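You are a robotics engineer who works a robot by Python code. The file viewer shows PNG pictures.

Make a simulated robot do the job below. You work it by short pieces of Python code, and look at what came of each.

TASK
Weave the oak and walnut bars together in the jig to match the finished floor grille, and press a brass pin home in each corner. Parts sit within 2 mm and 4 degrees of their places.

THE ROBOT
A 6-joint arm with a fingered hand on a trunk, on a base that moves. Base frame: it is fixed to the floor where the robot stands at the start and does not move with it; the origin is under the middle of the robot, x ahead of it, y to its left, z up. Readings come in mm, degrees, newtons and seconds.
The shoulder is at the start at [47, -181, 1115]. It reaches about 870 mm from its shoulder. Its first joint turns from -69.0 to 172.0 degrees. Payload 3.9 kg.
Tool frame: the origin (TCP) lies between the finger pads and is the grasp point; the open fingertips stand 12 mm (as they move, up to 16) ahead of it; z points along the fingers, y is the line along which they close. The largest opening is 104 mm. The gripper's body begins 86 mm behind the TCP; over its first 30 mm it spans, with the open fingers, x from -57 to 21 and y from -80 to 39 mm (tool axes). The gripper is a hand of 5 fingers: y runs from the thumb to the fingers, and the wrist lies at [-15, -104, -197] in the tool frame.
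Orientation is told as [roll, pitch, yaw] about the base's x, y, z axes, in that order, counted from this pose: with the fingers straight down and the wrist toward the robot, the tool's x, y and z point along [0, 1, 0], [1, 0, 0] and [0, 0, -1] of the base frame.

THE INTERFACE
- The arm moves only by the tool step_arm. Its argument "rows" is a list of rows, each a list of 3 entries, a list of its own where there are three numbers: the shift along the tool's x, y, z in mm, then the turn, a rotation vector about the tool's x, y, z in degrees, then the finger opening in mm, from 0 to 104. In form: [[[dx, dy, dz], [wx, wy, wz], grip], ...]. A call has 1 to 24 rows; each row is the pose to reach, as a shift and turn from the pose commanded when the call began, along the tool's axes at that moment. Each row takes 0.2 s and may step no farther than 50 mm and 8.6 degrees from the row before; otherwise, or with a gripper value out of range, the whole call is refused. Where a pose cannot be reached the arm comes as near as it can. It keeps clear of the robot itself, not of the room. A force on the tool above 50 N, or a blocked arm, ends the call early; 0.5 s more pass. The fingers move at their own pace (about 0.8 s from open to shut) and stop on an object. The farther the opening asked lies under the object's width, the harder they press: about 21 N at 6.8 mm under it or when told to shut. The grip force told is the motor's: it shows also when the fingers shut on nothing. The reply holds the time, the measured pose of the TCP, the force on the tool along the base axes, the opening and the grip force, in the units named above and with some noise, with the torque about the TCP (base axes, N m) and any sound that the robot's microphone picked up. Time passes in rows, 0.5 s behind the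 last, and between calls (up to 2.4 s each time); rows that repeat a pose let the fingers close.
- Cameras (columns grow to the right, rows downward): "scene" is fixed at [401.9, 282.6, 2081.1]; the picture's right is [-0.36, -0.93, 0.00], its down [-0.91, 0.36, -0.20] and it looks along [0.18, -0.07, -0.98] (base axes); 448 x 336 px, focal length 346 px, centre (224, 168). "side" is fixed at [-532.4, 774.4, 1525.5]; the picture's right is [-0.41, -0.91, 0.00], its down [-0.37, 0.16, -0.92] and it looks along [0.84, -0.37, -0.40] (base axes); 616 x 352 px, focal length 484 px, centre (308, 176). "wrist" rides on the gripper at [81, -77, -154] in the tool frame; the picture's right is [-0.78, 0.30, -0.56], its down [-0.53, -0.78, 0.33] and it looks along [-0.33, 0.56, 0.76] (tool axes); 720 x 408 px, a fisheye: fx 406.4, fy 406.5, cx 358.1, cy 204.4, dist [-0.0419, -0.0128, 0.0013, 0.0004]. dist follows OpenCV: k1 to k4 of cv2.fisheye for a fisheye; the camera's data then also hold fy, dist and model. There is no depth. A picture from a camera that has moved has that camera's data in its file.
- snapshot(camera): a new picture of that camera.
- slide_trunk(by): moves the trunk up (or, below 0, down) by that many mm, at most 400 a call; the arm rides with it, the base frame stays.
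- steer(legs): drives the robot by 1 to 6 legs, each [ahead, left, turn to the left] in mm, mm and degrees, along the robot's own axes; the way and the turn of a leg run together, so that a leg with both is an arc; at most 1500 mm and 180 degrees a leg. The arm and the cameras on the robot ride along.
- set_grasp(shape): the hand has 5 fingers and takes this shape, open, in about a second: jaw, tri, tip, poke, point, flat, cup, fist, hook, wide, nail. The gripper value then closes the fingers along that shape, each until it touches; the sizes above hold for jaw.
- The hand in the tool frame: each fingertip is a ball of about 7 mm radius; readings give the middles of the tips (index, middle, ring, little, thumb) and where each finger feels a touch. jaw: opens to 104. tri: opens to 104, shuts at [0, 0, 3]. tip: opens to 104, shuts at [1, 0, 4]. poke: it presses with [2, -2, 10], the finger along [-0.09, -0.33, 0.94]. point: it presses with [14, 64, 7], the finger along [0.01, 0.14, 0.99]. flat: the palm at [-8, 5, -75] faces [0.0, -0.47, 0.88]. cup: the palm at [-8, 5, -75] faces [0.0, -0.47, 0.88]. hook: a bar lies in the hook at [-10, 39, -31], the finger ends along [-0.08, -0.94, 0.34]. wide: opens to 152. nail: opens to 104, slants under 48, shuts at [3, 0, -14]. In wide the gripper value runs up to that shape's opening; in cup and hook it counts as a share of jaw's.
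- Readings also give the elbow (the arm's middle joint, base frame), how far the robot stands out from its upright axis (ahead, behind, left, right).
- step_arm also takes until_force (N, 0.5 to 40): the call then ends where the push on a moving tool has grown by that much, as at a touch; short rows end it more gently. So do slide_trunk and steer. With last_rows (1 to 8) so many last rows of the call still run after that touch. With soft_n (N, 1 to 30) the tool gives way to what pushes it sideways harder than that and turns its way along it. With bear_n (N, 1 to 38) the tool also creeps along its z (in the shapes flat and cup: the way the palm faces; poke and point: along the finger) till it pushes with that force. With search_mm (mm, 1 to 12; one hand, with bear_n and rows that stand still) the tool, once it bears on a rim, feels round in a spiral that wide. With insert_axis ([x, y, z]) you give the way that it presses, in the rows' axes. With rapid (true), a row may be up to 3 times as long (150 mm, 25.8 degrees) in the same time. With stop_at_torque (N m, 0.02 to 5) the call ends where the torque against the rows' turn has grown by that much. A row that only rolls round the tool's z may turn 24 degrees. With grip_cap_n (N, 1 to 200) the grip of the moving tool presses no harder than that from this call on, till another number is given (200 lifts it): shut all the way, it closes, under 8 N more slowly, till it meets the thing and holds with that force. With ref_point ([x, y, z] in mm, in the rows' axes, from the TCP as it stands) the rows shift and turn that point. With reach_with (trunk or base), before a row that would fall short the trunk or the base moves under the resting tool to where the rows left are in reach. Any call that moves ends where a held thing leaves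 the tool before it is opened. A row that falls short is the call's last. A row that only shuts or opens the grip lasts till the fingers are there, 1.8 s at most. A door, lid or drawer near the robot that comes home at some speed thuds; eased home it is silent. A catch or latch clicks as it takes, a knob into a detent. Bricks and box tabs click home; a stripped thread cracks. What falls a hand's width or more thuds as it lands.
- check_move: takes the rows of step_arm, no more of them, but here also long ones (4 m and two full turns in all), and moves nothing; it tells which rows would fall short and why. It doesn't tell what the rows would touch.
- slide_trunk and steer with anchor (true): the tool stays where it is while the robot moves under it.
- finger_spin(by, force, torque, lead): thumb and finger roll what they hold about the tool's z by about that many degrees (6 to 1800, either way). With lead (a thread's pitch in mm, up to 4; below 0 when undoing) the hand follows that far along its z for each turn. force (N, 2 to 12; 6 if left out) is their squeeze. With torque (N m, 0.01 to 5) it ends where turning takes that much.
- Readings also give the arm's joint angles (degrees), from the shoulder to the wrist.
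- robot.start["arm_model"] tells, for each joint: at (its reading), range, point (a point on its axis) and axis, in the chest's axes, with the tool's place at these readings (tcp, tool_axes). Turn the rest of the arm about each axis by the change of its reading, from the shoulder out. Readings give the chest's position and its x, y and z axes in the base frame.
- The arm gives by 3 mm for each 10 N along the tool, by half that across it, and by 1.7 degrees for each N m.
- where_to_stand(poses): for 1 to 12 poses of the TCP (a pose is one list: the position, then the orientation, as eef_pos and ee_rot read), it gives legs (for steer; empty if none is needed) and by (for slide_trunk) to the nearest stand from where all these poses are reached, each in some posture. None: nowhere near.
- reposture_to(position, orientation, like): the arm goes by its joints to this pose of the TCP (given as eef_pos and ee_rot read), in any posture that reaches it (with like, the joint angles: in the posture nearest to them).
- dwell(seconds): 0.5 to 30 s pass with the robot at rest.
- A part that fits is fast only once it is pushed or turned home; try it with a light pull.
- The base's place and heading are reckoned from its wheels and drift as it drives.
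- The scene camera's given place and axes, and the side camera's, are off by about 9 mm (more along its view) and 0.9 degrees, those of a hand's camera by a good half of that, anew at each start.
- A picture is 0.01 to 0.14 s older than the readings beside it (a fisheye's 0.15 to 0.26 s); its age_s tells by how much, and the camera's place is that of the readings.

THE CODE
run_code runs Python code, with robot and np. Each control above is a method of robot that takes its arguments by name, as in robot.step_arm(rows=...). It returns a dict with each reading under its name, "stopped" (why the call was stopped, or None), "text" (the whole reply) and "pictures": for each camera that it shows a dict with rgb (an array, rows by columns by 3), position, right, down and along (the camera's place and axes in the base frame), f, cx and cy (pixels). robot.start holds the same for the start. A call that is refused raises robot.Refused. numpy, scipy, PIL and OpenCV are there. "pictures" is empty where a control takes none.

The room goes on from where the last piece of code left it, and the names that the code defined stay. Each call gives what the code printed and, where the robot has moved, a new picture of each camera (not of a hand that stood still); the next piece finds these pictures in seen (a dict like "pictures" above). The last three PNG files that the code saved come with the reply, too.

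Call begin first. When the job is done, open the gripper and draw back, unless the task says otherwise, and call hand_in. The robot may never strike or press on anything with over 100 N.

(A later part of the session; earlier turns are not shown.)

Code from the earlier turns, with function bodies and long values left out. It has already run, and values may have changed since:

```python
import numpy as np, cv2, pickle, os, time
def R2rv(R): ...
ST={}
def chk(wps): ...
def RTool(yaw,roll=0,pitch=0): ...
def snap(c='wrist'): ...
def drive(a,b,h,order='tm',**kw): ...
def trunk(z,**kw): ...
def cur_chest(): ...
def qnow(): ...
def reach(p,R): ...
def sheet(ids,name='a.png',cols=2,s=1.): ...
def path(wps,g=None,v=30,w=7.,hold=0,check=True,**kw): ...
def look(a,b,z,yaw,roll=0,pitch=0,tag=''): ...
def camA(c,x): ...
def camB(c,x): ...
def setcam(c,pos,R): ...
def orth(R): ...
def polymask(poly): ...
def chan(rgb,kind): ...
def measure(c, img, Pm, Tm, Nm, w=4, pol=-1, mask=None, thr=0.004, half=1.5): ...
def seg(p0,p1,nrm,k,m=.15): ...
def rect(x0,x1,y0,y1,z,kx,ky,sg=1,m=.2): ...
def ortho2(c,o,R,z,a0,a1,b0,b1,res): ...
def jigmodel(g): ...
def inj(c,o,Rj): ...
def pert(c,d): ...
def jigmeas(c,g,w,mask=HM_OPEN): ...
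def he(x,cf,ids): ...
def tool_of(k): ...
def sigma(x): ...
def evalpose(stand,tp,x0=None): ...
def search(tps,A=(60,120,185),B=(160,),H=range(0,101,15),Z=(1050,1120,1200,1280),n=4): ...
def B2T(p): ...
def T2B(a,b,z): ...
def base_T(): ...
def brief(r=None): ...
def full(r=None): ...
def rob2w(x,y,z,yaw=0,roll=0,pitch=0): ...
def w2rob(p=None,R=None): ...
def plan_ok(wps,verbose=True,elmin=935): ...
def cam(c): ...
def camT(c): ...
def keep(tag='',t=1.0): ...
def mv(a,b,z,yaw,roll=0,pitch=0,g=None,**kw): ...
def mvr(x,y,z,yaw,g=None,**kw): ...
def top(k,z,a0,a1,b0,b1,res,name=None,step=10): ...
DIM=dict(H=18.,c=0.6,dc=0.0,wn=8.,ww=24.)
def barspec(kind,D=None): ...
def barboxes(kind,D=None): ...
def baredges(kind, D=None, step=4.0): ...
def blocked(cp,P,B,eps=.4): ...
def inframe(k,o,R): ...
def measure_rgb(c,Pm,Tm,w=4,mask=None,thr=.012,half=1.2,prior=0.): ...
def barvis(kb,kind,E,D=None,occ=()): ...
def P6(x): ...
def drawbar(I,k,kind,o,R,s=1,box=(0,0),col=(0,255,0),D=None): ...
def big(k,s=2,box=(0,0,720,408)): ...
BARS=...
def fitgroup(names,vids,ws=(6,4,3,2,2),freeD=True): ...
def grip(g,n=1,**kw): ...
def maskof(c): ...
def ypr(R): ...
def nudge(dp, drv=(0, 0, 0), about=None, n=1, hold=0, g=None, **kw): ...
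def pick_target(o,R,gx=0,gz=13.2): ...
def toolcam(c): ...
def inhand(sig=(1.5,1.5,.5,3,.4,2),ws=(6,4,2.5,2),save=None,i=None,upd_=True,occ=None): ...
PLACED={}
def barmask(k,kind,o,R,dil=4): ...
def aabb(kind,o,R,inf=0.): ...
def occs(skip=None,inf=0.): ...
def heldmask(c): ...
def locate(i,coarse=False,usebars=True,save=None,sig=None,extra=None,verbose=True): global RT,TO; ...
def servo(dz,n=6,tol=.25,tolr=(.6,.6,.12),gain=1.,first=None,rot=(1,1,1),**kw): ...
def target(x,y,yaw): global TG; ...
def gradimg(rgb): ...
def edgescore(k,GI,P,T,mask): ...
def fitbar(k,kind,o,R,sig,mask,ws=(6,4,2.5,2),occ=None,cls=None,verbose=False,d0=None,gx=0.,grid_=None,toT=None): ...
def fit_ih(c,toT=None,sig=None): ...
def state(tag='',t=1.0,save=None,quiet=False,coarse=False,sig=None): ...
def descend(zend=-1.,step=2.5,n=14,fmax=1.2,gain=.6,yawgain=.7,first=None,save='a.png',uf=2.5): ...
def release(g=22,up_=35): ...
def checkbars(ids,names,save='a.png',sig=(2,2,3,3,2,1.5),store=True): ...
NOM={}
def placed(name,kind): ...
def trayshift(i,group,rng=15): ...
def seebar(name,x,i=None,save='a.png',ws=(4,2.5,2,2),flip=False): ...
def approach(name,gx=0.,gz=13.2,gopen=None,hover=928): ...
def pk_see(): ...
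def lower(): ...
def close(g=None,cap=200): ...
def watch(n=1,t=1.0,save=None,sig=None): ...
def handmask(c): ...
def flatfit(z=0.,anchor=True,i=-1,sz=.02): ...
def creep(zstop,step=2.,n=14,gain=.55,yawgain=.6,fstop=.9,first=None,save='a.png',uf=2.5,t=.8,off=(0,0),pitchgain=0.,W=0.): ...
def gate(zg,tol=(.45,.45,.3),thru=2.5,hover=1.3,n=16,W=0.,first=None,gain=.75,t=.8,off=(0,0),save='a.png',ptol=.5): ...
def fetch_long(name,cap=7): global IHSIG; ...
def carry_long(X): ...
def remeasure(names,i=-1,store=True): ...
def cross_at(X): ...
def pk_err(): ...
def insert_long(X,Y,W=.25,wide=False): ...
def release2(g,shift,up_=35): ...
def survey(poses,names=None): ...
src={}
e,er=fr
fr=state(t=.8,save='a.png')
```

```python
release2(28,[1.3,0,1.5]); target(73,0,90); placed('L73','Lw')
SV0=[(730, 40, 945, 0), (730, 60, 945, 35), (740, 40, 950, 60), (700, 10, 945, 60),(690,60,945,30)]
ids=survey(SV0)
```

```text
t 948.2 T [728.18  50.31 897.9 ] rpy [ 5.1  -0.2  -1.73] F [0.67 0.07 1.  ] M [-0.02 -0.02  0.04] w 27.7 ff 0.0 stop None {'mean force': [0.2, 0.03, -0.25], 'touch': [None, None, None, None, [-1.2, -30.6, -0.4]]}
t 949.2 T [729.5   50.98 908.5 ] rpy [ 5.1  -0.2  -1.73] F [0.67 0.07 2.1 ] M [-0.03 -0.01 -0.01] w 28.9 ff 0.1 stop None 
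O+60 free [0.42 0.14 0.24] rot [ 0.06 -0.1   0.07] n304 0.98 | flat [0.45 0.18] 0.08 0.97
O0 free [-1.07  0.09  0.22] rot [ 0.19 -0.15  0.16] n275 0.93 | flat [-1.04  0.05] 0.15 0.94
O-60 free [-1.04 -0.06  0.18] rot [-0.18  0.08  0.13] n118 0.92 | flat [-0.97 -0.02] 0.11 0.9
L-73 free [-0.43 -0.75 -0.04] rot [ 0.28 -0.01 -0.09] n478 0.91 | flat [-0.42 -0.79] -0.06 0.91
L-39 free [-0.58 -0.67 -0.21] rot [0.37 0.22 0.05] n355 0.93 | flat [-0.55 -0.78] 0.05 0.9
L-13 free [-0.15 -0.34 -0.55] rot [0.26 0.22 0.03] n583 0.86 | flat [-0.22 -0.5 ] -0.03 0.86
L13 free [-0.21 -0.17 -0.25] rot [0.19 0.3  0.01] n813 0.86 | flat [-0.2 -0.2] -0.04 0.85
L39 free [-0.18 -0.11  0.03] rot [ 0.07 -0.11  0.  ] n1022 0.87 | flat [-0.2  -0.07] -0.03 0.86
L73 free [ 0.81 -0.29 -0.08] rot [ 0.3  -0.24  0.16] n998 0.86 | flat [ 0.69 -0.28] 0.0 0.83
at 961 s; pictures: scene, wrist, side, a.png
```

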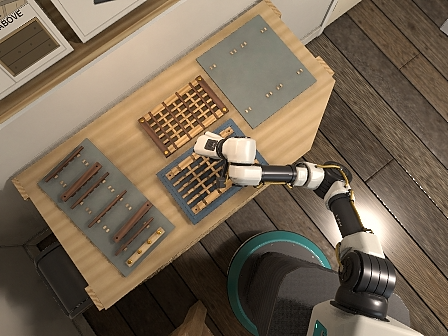

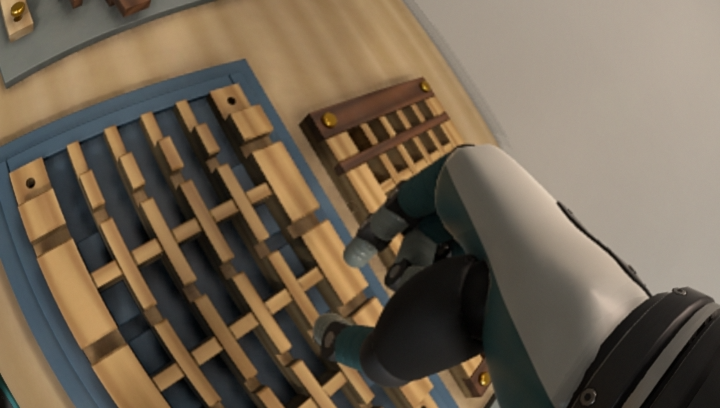

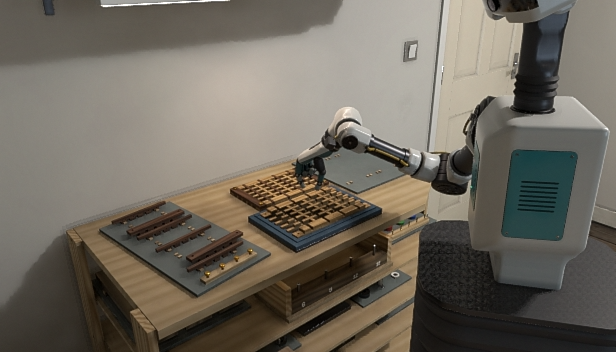

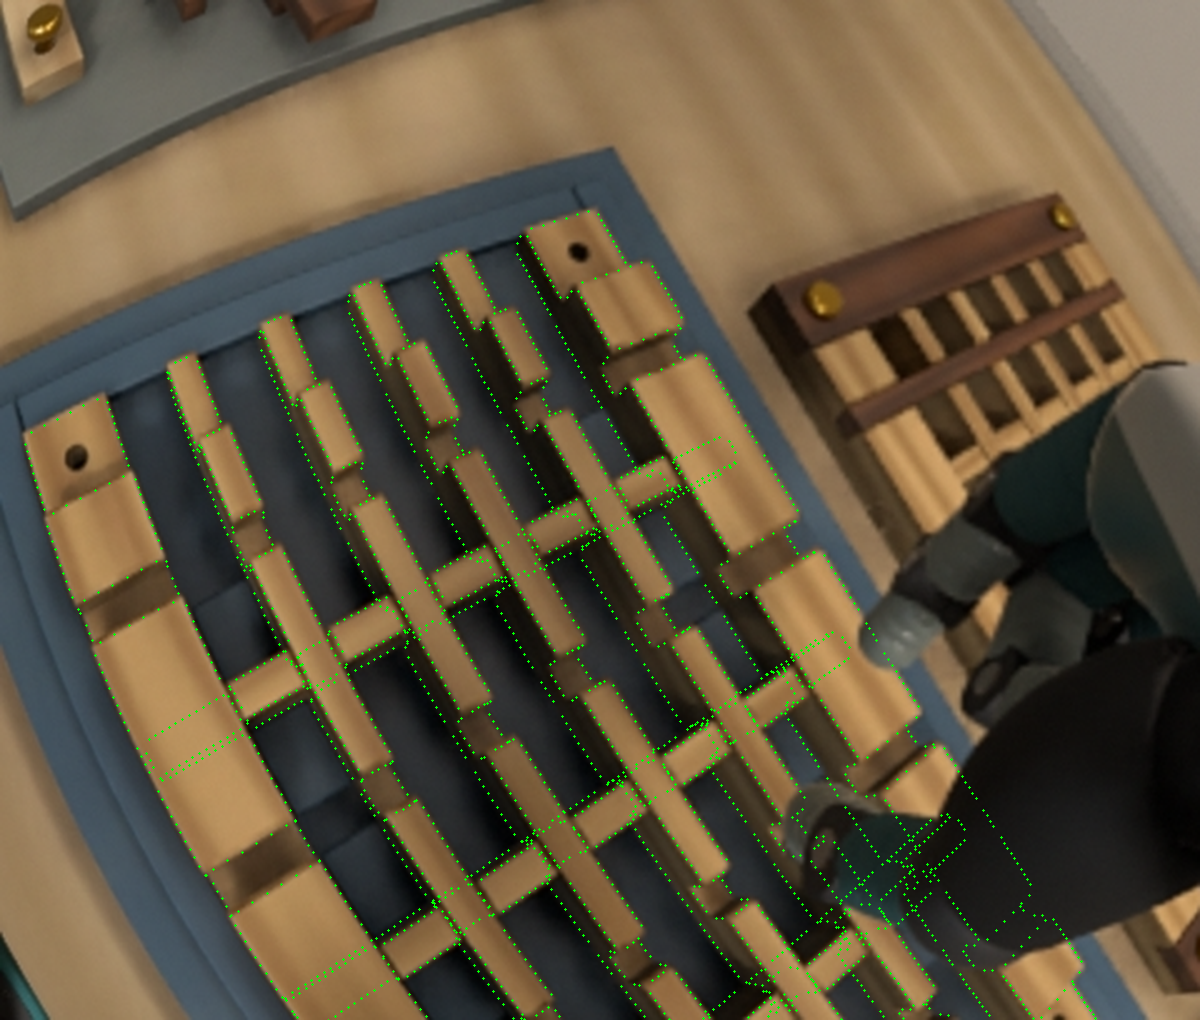

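```python
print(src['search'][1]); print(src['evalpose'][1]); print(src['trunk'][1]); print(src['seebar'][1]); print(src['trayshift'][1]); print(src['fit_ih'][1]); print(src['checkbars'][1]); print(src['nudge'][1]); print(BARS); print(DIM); full()
```

```text
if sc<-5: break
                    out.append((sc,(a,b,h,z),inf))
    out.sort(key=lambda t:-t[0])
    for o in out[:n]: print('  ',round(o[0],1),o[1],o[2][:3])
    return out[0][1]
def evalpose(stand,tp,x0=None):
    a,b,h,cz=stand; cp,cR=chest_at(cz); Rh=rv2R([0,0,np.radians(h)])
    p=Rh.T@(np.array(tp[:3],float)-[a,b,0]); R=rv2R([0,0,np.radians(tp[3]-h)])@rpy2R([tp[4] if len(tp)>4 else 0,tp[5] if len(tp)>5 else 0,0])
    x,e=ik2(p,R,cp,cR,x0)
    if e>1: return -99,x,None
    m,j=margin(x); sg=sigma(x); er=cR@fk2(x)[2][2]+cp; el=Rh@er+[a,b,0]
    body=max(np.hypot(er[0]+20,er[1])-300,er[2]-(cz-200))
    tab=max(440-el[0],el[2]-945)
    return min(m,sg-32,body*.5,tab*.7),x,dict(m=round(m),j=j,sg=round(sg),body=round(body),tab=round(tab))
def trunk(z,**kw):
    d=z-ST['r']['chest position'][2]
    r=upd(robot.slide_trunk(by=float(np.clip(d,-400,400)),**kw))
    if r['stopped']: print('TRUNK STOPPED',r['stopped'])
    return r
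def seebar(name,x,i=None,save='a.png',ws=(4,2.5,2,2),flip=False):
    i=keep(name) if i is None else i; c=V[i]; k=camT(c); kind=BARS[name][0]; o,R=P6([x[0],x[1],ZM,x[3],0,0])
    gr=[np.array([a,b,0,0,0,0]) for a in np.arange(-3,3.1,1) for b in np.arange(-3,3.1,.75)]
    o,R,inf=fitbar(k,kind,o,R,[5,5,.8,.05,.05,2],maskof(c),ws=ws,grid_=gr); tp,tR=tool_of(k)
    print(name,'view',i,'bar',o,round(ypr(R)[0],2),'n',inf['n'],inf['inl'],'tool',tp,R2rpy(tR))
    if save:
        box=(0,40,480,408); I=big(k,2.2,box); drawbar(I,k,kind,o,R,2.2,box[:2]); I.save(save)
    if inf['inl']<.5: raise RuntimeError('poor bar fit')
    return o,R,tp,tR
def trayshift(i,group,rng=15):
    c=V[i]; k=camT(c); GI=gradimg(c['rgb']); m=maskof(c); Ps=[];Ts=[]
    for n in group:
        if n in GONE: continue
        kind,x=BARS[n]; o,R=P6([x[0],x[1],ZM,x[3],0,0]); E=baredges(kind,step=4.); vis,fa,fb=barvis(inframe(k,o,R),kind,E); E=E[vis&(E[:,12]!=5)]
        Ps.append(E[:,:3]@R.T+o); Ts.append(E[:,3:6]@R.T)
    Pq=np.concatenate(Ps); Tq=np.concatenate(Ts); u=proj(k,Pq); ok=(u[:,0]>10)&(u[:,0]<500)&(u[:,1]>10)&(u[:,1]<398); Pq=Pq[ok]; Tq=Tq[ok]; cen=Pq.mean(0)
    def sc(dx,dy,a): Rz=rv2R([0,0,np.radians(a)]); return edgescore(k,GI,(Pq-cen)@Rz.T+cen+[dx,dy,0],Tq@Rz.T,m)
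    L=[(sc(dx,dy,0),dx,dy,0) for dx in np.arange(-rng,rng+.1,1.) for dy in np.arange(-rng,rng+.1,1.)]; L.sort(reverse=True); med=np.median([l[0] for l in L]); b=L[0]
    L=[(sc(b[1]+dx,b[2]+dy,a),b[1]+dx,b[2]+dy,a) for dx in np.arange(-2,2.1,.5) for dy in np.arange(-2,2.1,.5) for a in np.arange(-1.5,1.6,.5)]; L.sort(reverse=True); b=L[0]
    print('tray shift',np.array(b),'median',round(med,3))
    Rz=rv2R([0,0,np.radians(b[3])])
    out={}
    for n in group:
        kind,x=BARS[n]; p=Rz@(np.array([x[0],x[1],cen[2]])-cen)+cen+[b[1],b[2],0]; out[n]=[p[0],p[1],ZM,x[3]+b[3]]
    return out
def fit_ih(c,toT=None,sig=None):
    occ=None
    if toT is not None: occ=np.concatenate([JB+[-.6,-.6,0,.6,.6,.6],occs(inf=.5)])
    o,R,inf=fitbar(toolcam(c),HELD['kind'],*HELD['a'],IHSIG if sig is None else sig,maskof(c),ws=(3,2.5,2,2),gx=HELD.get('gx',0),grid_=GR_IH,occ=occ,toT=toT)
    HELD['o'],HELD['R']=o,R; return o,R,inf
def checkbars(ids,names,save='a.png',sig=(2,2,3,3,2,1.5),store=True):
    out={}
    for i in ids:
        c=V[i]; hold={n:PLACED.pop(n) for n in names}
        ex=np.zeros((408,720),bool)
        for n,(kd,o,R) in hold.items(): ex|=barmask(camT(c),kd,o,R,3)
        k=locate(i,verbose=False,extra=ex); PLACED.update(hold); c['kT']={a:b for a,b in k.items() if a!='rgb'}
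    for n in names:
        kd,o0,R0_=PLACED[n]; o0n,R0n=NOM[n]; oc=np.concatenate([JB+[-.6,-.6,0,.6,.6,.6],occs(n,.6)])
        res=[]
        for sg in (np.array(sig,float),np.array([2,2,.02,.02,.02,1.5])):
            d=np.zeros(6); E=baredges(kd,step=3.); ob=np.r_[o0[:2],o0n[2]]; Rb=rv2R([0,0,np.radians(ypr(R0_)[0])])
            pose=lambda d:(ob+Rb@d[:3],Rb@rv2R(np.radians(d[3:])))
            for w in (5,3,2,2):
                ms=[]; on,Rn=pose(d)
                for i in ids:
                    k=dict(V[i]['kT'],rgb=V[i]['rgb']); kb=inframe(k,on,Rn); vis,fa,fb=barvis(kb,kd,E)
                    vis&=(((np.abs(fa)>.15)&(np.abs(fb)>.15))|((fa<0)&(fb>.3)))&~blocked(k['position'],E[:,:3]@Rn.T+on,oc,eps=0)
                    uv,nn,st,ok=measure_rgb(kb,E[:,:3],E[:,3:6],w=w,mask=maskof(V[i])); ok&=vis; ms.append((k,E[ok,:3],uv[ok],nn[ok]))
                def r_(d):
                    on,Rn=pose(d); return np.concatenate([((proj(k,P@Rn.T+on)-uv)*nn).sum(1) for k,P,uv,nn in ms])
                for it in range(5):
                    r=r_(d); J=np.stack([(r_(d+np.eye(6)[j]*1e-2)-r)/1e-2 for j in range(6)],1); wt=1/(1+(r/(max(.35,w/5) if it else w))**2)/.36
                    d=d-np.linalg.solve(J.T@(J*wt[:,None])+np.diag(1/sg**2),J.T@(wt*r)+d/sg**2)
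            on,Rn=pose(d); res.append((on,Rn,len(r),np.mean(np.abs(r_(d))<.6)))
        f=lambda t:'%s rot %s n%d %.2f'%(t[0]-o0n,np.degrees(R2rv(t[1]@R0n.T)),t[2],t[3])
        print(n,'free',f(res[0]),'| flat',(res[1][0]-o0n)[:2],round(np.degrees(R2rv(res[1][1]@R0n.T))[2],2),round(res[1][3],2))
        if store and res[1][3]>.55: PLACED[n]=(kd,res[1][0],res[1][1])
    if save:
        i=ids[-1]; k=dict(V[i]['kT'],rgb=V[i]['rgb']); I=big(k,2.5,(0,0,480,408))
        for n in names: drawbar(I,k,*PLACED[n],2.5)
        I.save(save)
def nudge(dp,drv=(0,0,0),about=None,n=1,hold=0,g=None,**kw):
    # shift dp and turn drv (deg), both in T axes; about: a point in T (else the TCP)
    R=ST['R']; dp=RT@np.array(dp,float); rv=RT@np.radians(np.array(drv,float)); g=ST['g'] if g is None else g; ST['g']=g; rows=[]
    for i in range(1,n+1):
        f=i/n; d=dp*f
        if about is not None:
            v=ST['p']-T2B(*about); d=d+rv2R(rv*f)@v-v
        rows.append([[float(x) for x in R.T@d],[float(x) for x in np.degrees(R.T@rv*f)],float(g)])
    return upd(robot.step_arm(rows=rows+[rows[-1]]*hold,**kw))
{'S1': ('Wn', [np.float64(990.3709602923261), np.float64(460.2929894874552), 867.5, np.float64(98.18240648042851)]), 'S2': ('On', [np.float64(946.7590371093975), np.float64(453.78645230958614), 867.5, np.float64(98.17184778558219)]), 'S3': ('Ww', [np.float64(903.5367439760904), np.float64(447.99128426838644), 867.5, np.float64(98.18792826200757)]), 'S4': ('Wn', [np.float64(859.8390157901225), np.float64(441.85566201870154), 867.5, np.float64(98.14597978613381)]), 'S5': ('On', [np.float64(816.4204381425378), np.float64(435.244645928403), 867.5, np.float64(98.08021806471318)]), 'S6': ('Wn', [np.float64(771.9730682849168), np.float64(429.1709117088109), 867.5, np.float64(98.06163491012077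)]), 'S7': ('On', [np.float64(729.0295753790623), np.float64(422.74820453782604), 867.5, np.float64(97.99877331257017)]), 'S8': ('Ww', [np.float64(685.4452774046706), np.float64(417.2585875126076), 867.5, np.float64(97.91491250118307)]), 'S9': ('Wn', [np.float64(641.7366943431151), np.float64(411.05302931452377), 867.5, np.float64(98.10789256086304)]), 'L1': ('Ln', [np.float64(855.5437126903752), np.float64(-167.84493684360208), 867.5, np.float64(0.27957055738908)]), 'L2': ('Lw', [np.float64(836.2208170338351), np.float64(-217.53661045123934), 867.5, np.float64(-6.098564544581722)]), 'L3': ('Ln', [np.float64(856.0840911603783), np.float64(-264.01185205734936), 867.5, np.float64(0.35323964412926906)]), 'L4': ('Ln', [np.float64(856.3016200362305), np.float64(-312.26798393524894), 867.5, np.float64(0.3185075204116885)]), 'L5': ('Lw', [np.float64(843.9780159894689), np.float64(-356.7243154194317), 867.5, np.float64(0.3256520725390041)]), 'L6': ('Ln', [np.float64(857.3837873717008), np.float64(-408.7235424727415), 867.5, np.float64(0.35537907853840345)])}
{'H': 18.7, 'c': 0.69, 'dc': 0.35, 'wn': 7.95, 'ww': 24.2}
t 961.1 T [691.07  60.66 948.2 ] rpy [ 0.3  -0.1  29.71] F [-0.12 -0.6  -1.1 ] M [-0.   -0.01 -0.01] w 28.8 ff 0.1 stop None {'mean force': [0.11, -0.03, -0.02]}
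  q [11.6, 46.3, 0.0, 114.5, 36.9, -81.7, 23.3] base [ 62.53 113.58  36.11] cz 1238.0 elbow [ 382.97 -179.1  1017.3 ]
at 961 s; pictures: none, as the robot has not moved
```

```python
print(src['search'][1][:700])
for nm in ['S9','S8','S6','S4','S3','S1']:
    x=BARS[nm][1]
    tps=[(x[0],x[1],884,8.2),(x[0],x[1],965,8.2)]
    print(nm)
    try: search(tps,range(-90,181,30),range(-10,151,40),range(45,86,10),[1140,1200,1240])
    except Exception as e: print(e)
```

```text
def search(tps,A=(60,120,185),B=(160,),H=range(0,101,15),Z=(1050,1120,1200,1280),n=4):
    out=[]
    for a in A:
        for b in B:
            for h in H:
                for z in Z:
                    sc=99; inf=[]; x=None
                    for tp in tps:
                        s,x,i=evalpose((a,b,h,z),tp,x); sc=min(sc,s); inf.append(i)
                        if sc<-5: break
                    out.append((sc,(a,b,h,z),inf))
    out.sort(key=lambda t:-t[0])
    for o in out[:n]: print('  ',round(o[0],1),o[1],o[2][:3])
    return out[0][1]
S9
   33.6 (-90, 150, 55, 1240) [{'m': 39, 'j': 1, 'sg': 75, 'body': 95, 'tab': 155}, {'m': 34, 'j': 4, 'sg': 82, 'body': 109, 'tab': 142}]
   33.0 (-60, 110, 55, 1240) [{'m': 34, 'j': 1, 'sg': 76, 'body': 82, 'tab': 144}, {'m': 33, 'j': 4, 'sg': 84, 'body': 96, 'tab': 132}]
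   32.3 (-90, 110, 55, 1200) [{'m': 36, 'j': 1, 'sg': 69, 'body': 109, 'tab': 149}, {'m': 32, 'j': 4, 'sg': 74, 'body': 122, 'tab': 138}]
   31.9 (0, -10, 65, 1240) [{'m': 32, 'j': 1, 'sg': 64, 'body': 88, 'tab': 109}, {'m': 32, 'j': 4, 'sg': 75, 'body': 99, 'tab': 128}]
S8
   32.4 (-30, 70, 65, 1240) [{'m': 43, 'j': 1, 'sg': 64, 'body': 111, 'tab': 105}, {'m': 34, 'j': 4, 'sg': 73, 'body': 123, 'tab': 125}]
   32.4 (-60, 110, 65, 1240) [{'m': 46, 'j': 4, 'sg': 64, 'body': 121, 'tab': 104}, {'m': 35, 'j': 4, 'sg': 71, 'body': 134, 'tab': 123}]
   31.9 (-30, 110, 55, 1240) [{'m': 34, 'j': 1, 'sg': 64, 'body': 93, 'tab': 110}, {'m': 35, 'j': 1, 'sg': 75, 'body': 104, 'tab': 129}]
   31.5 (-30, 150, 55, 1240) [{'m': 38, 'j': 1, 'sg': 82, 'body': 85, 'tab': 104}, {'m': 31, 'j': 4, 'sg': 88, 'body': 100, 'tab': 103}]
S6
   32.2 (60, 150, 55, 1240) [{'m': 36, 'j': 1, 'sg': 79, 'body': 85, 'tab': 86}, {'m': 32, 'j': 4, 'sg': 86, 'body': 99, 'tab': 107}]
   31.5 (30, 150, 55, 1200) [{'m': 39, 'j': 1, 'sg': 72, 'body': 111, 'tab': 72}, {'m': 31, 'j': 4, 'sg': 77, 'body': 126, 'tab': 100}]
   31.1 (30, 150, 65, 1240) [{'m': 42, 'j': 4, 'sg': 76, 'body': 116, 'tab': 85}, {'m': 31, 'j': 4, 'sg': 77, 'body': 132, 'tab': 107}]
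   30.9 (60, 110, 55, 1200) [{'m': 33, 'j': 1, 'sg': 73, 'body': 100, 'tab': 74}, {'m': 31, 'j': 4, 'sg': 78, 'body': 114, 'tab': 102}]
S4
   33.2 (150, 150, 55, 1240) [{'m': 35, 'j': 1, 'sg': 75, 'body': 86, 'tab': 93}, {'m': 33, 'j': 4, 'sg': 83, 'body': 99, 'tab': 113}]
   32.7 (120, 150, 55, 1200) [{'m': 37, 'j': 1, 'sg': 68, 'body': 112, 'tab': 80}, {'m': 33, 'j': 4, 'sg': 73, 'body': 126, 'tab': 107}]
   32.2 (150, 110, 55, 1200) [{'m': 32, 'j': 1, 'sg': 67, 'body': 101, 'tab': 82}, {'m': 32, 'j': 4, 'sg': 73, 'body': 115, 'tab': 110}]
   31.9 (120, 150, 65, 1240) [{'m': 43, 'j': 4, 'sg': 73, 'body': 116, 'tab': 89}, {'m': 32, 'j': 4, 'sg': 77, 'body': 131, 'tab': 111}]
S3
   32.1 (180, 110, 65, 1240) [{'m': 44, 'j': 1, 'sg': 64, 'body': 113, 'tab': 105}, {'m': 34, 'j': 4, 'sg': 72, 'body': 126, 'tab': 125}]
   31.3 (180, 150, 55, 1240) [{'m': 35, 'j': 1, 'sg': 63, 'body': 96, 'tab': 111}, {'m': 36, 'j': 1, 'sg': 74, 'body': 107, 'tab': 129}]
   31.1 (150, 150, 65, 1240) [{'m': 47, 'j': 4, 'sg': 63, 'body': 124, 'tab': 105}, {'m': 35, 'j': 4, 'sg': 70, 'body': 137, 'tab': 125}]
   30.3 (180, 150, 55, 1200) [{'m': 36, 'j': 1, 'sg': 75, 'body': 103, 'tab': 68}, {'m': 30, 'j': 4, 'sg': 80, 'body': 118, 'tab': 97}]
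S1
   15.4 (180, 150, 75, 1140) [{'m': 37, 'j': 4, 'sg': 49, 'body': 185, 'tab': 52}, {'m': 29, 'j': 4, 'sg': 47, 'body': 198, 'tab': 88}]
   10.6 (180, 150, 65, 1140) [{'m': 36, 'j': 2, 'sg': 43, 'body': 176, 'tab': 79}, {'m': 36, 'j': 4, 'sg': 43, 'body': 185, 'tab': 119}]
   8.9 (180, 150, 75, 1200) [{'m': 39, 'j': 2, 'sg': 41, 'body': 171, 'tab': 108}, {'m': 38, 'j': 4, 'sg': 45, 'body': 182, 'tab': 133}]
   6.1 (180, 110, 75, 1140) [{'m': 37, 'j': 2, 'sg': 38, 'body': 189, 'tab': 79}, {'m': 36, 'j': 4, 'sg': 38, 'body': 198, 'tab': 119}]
at 961 s; pictures: none, as the robot has not moved
```

```python
mvr(560,-400,960,-20)
drive(-40,80,58,'tm'); full()
approach('S9',gx=0,gopen=22)
```

```text
t 965.2 T [593.68 336.44 957.1 ] rpy [-0.3   0.   37.71] F [ 0.51  0.77 -0.7 ] M [-0.01  0.03  0.  ] w 28.8 ff 0.0 stop None 
  q [33.0, 22.2, 0.0, 95.4, 10.0, -91.2, 17.6] base [-39.14  71.61  57.21] cz 1237.4 elbow [330.15  79.15 991.3 ]
tray shift [ 0.18 -4.5   2.5   0.  ] median 0.11
S9 view 420 bar [637.47 412.57 866.71] 98.01 n 110 0.84 tool [640.38 411.57 929.42] [-0.1  -0.01  8.05]
at 968 s; pictures: scene, wrist, side, a.png
```

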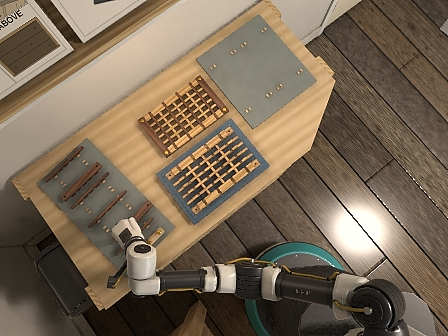

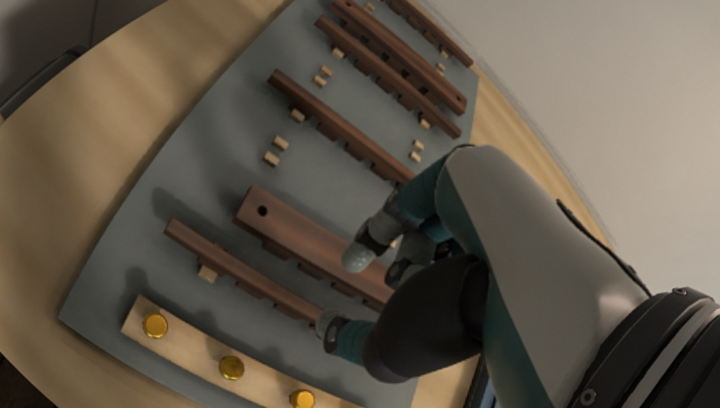

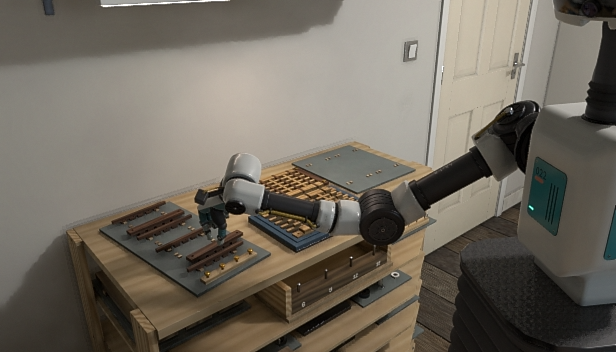

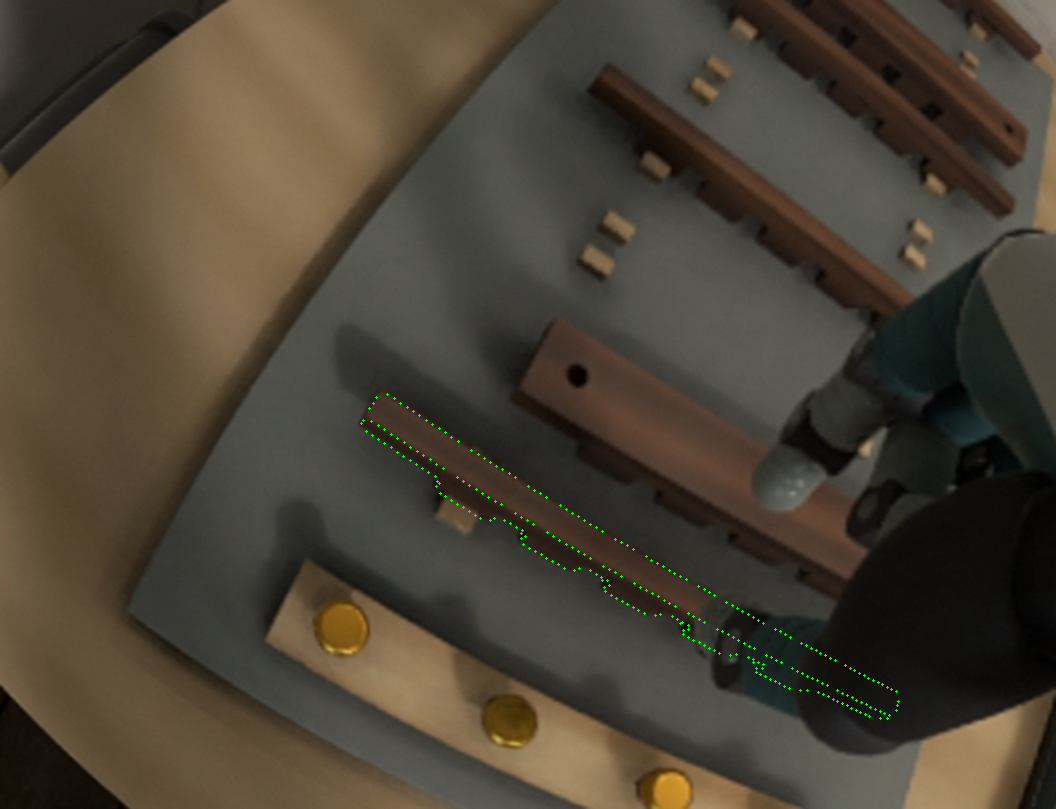

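```python
IHSIG=(1.5,1.5,.12,2.5,.08,5)
lower()
```

```text
S9 view 421 bar [637.32 411.91 867.32] 98.4 n 110 0.75 tool [635.95 411.33 902.75] [-0.2  -0.08  8.13]
S9 view 422 bar [638.22 411.41 866.59] 98.21 n 112 0.72 tool [637.77 410.91 884.18] [0.13 0.31 8.13]
   left [-0.75 -0.28 -0.79] [-0.09 -0.33  0.07]
S9 view 423 bar [637.6  412.21 866.92] 98.19 n 107 0.73 tool [636.75 411.07 884.13] [ 0.16 -0.36  8.59]
   left [-0.35  0.36 -0.41] [-0.21  0.33 -0.4 ]
S9 view 424 bar [637.46 411.61 866.98] 98.09 n 106 0.7 tool [635.6  411.33 884.4 ] [-0.17  0.23  8.03]
   left [ 0.65 -0.49 -0.62] [ 0.2  -0.2   0.06]
S9 view 425 bar [638.54 412.91 867.18] 98.14 n 108 0.74 tool [637.56 412.33 884.61] [ 0.08 -0.11  8.03]
   left [-0.23 -0.19 -0.63] [-0.1   0.1   0.12]
at 977 s; pictures: scene, wrist, side, a.png
```

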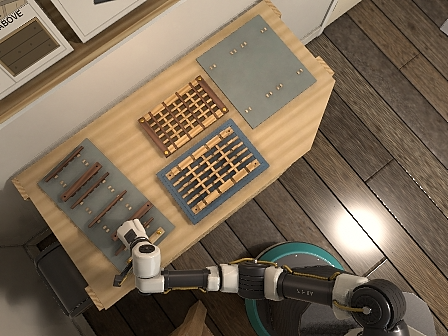

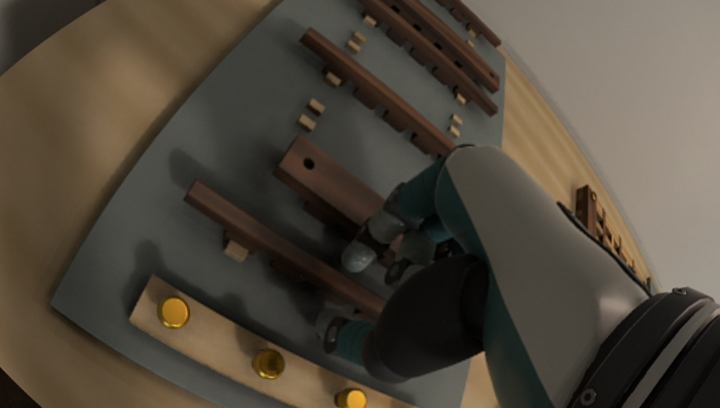

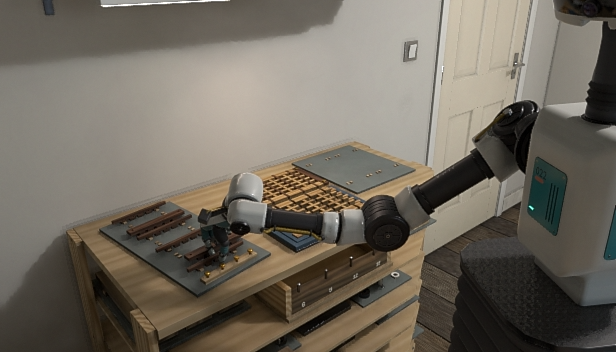

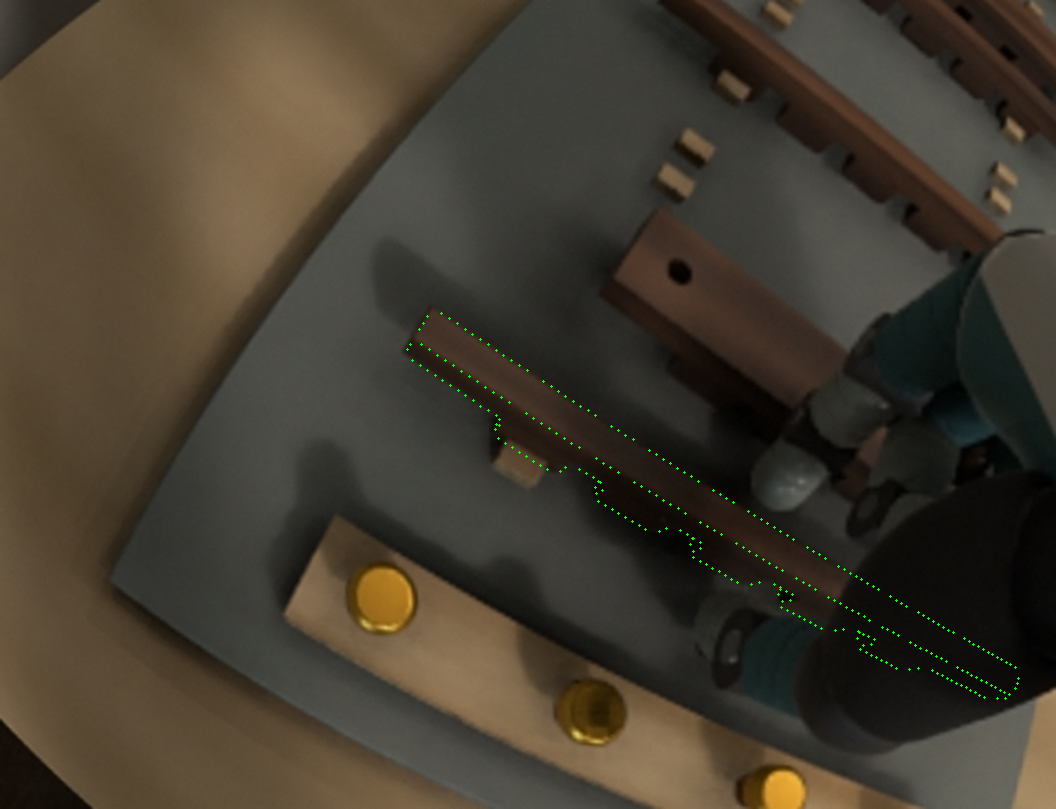

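```python
close(g=0,cap=6); watch(1,.5)
r=nudge([0,0,12],n=3); r=nudge([0,0,30],n=2); watch(2,.7,save='a.png')
```

```text
t 979.7 T [636.35 411.11 883.6 ] rpy [ 0.2  -0.1   8.01] F [ 1.21 -0.47  0.5 ] M [ 0.    0.   -0.01] w 3.5 ff 5.8 stop None {'mean force': [0.03, -0.35, -0.26], 'touch': [[1.7, 4.4, 4.3], None, None, None, [-0.5, -4.2, 3.3]]}
980.2 ih [-0.08 -0.91 -0.01  2.37  0.01 -0.04] 84 0.65 [1.2, 9.7, 4.2] [0.4, -10.4, 2.5] 3.5 5.8 F [ 0.51 -0.2   0.35]
982.7 ih [ 0.   -0.58  0.02  2.25 -0.    1.17] 94 0.59 [1.2, 9.7, 4.2] [0.4, -10.4, 2.5] 3.5 5.9 F [-0.21  0.09 -0.1 ]
983.4 ih [-0.03 -0.71  0.02  2.47  0.    1.3 ] 92 0.63 [1.2, 9.7, 4.2] [0.4, -10.4, 2.5] 3.5 5.9 F [ 0.09  0.2  -0.18]
at 983 s; pictures: scene, wrist, side, a.png
```

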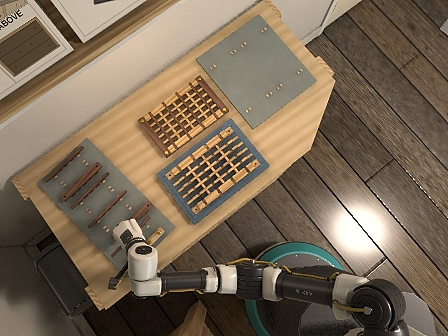

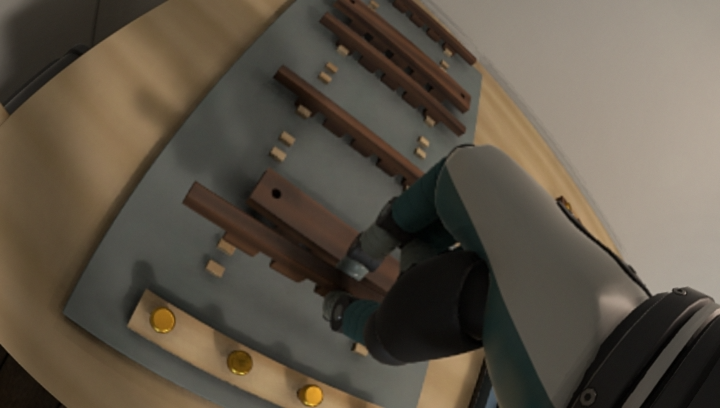

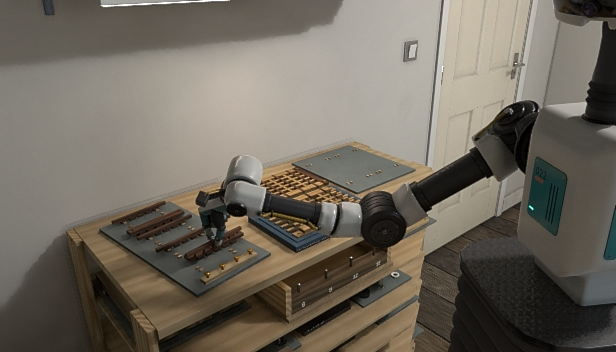

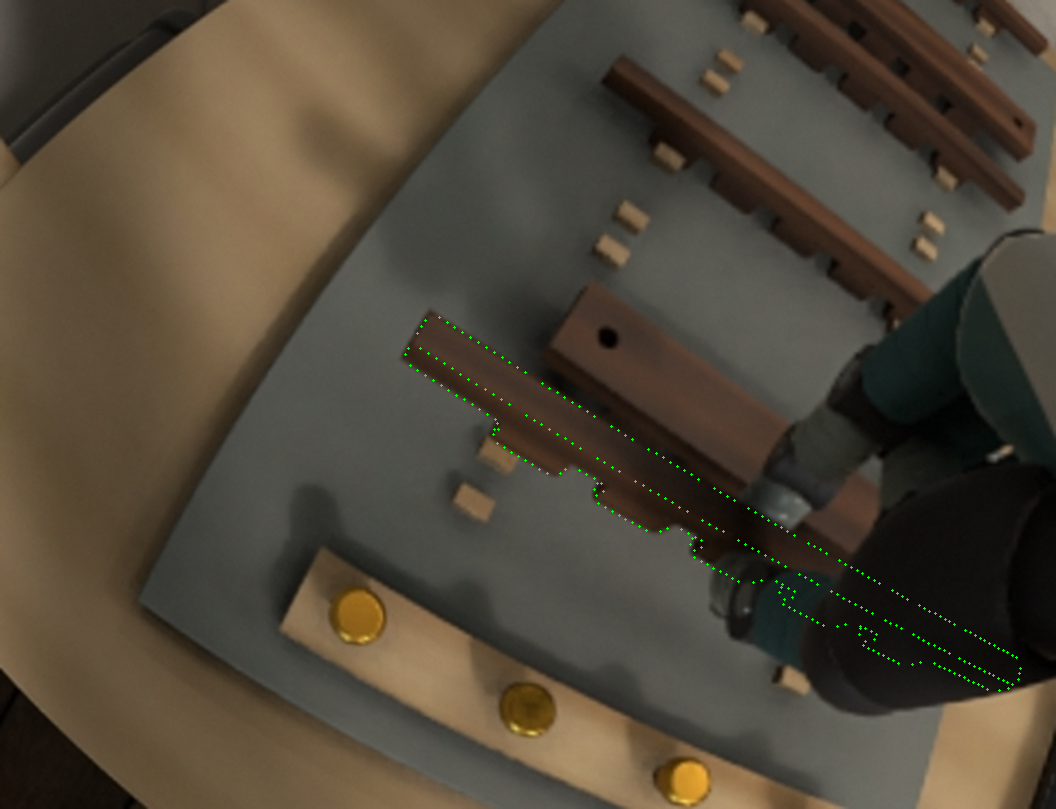

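```python
def carry_short(Y,cz=None):
    r=nudge([0,0,40],n=3)
    mvr(560,-380,965,0,v=20,w=5); mvr(545,-360,965,40,v=20,w=5)
    if abs(ST['r']['chest position'][2]-1240)>15: trunk(1240)
    drive(20,Y-55,44,'tm'); full()
    target(0,Y,180); return state(coarse=True,save='a.png')
fr=carry_short(30)
```

```text
t 992.0 T [662.5   93.69 963.7 ] rpy [ 0.1  -0.2  84.11] F [ 1.    0.37 -0.1 ] M [0.01 0.03 0.01] w 1.9 ff 6.0 stop None {'touch': [[2.1, 2.7, 3.6], None, None, None, [0.3, -4.1, 4.3]]}
  q [35.6, 35.4, 0.0, 92.0, 58.3, -94.2, -30.7] base [ 14.33 -21.85  43.91] cz 1238.8 elbow [ 419.95 -154.72 1028.  ]
429 err [ 5.92 -7.55 69.1 ] rot [-2.11  0.22 -2.51] | ih [ 0.54 -0.14  2.19  3.5 ] 0.74 jig 0.9 F [-0.06 -0.04 -0.25]
at 993 s; pictures: scene, wrist, side, a.png
```

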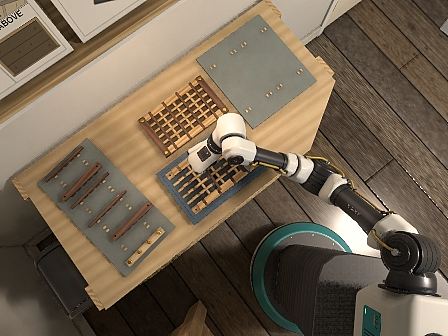

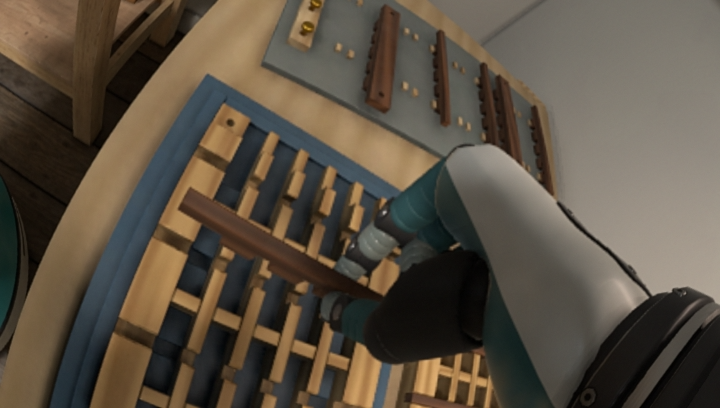

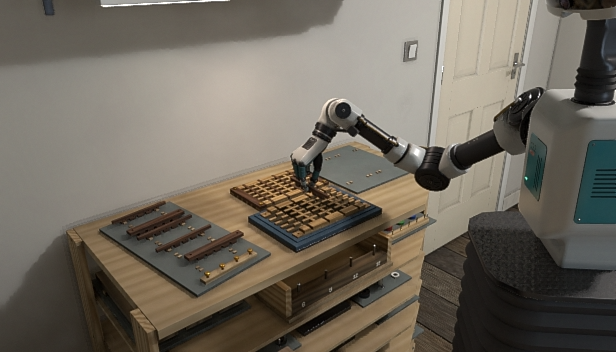

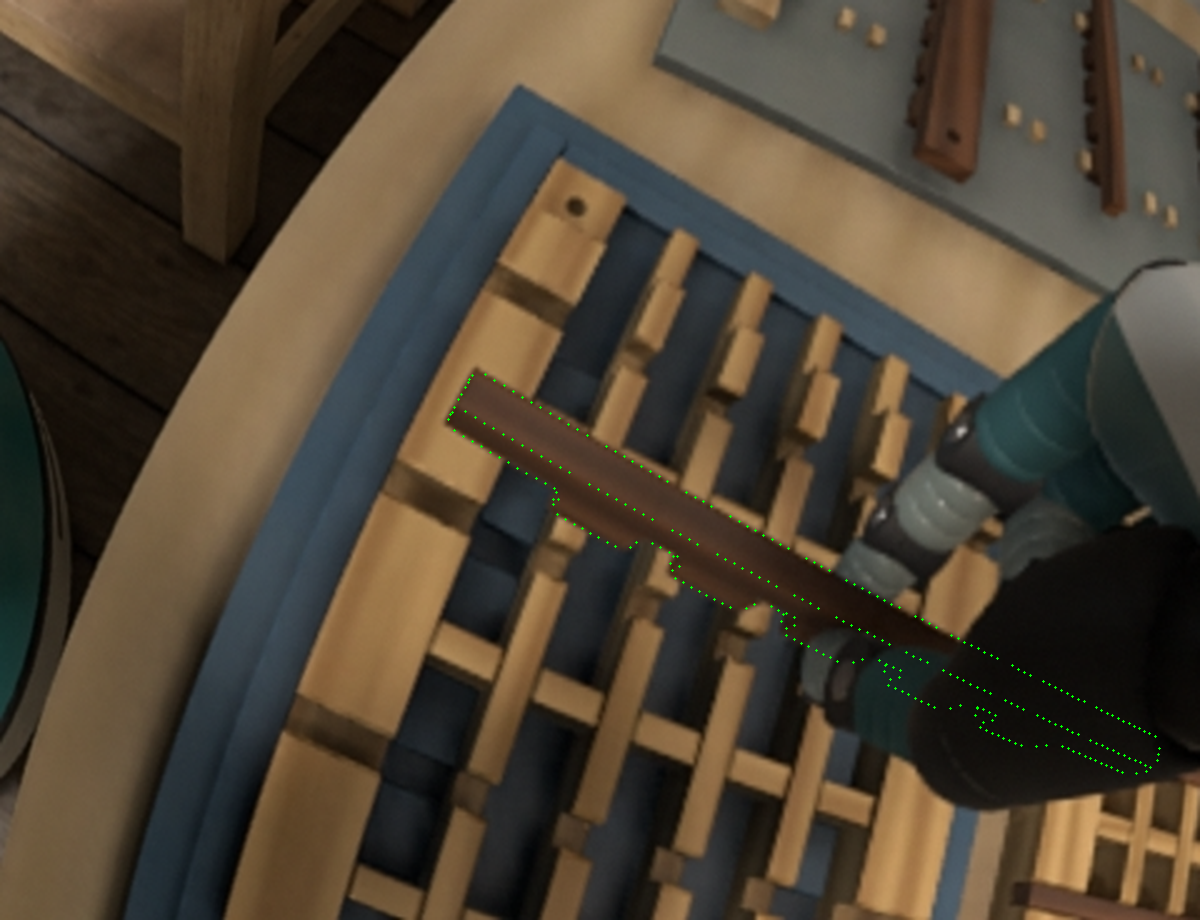

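```python
LONG=['L-73','L-39','L-13','L13','L39','L73']
def long_at(Y):
    xs=[];ys=[];X=[]
    for n in LONG:
        kd,o,R=PLACED[n]; d=o-NOM[n][0]; a=R2rv(R@NOM[n][1].T)[2]; xs.append(d[0]-a*Y); ys.append(d[1]); X.append(NOM[n][0][0]-656)
    xs=np.array(xs); ys=np.array(ys); X=np.array(X)
    lo=max(xs[:5]); hi=min(xs[1:]); dx=(lo+hi)/2
    best=min(((np.ptp(ys-np.radians(a)*X),a) for a in np.arange(-.5,.51,.02))); a=best[1]; r=ys-np.radians(a)*X; dy=(r.max()+r.min())/2
    print('long at',Y,'dx',xs,'dy',ys,'-> dx %.2f (spread %.2f) dy %.2f yaw %.2f (spread %.2f)'%(dx,lo-hi,dy,a,best[0])); return dx,dy,a
dx,dy,a=long_at(30); target(dx,30+dy,180+a)
fr=servo(30,n=3,tol=1,tolr=(1.,.5,.8),t=.8,save='a.png')
remeasure(LONG,store=False)
```

```text
long at 30 dx [-0.39 -0.58 -0.2  -0.18 -0.19  0.69] dy [-0.79 -0.78 -0.5  -0.2  -0.07 -0.28] -> dx -0.38 (spread 0.40) dy -0.43 yaw 0.26 (spread 0.37)
430 err [ 6.49 -6.33 69.16] rot [ 0.73  0.08 -7.83] | ih [ 0.35 -0.14 -0.65 -1.58] 0.61 jig 0.92 F [-0.24  0.11 -0.04]
431 err [-0.1  -0.6  29.54] rot [-1.05  0.14  2.18] | ih [ 0.12 -0.29  0.72  0.69] 0.59 jig 0.88 F [-0.26  0.3  -0.33]
432 err [ 0.23  0.47 30.42] rot [ 1.16 -0.06  0.1 ] | ih [ 0.17 -0.44 -0.66  0.66] 0.66 jig 0.88 F [ 0.08 -0.16 -0.38]
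433 err [-0.31 -0.71 29.82] rot [-0.45  0.25 -0.28] | ih [ 0.15  0.09 -0.15  0.28] 0.62 jig 0.87 F [-0.02  0.05  0.15]
   L-73 [-0.4  -0.58] -0.04 n 135 0.84 sd [0.1  0.03 0.03]
   L-39 [-0.57 -0.74] 0.07 n 115 0.83 sd [0.14 0.04 0.04]
   L-13 [-0.24 -0.56] -0.0 n 143 0.8 sd [0.13 0.05 0.04]
   L13 [-0.2   0.09] -0.03 n 84 0.85 sd [0.19 0.06 0.05]
   L39 [-0.17  0.03] -0.05 n 20 0.95 sd [0.48 0.1  0.19]
   L73 [0.8  0.13] -0.01 n 16 1.0 sd [0.32 0.13 0.19]
at 1000 s; pictures: scene, wrist, side, a.png
```

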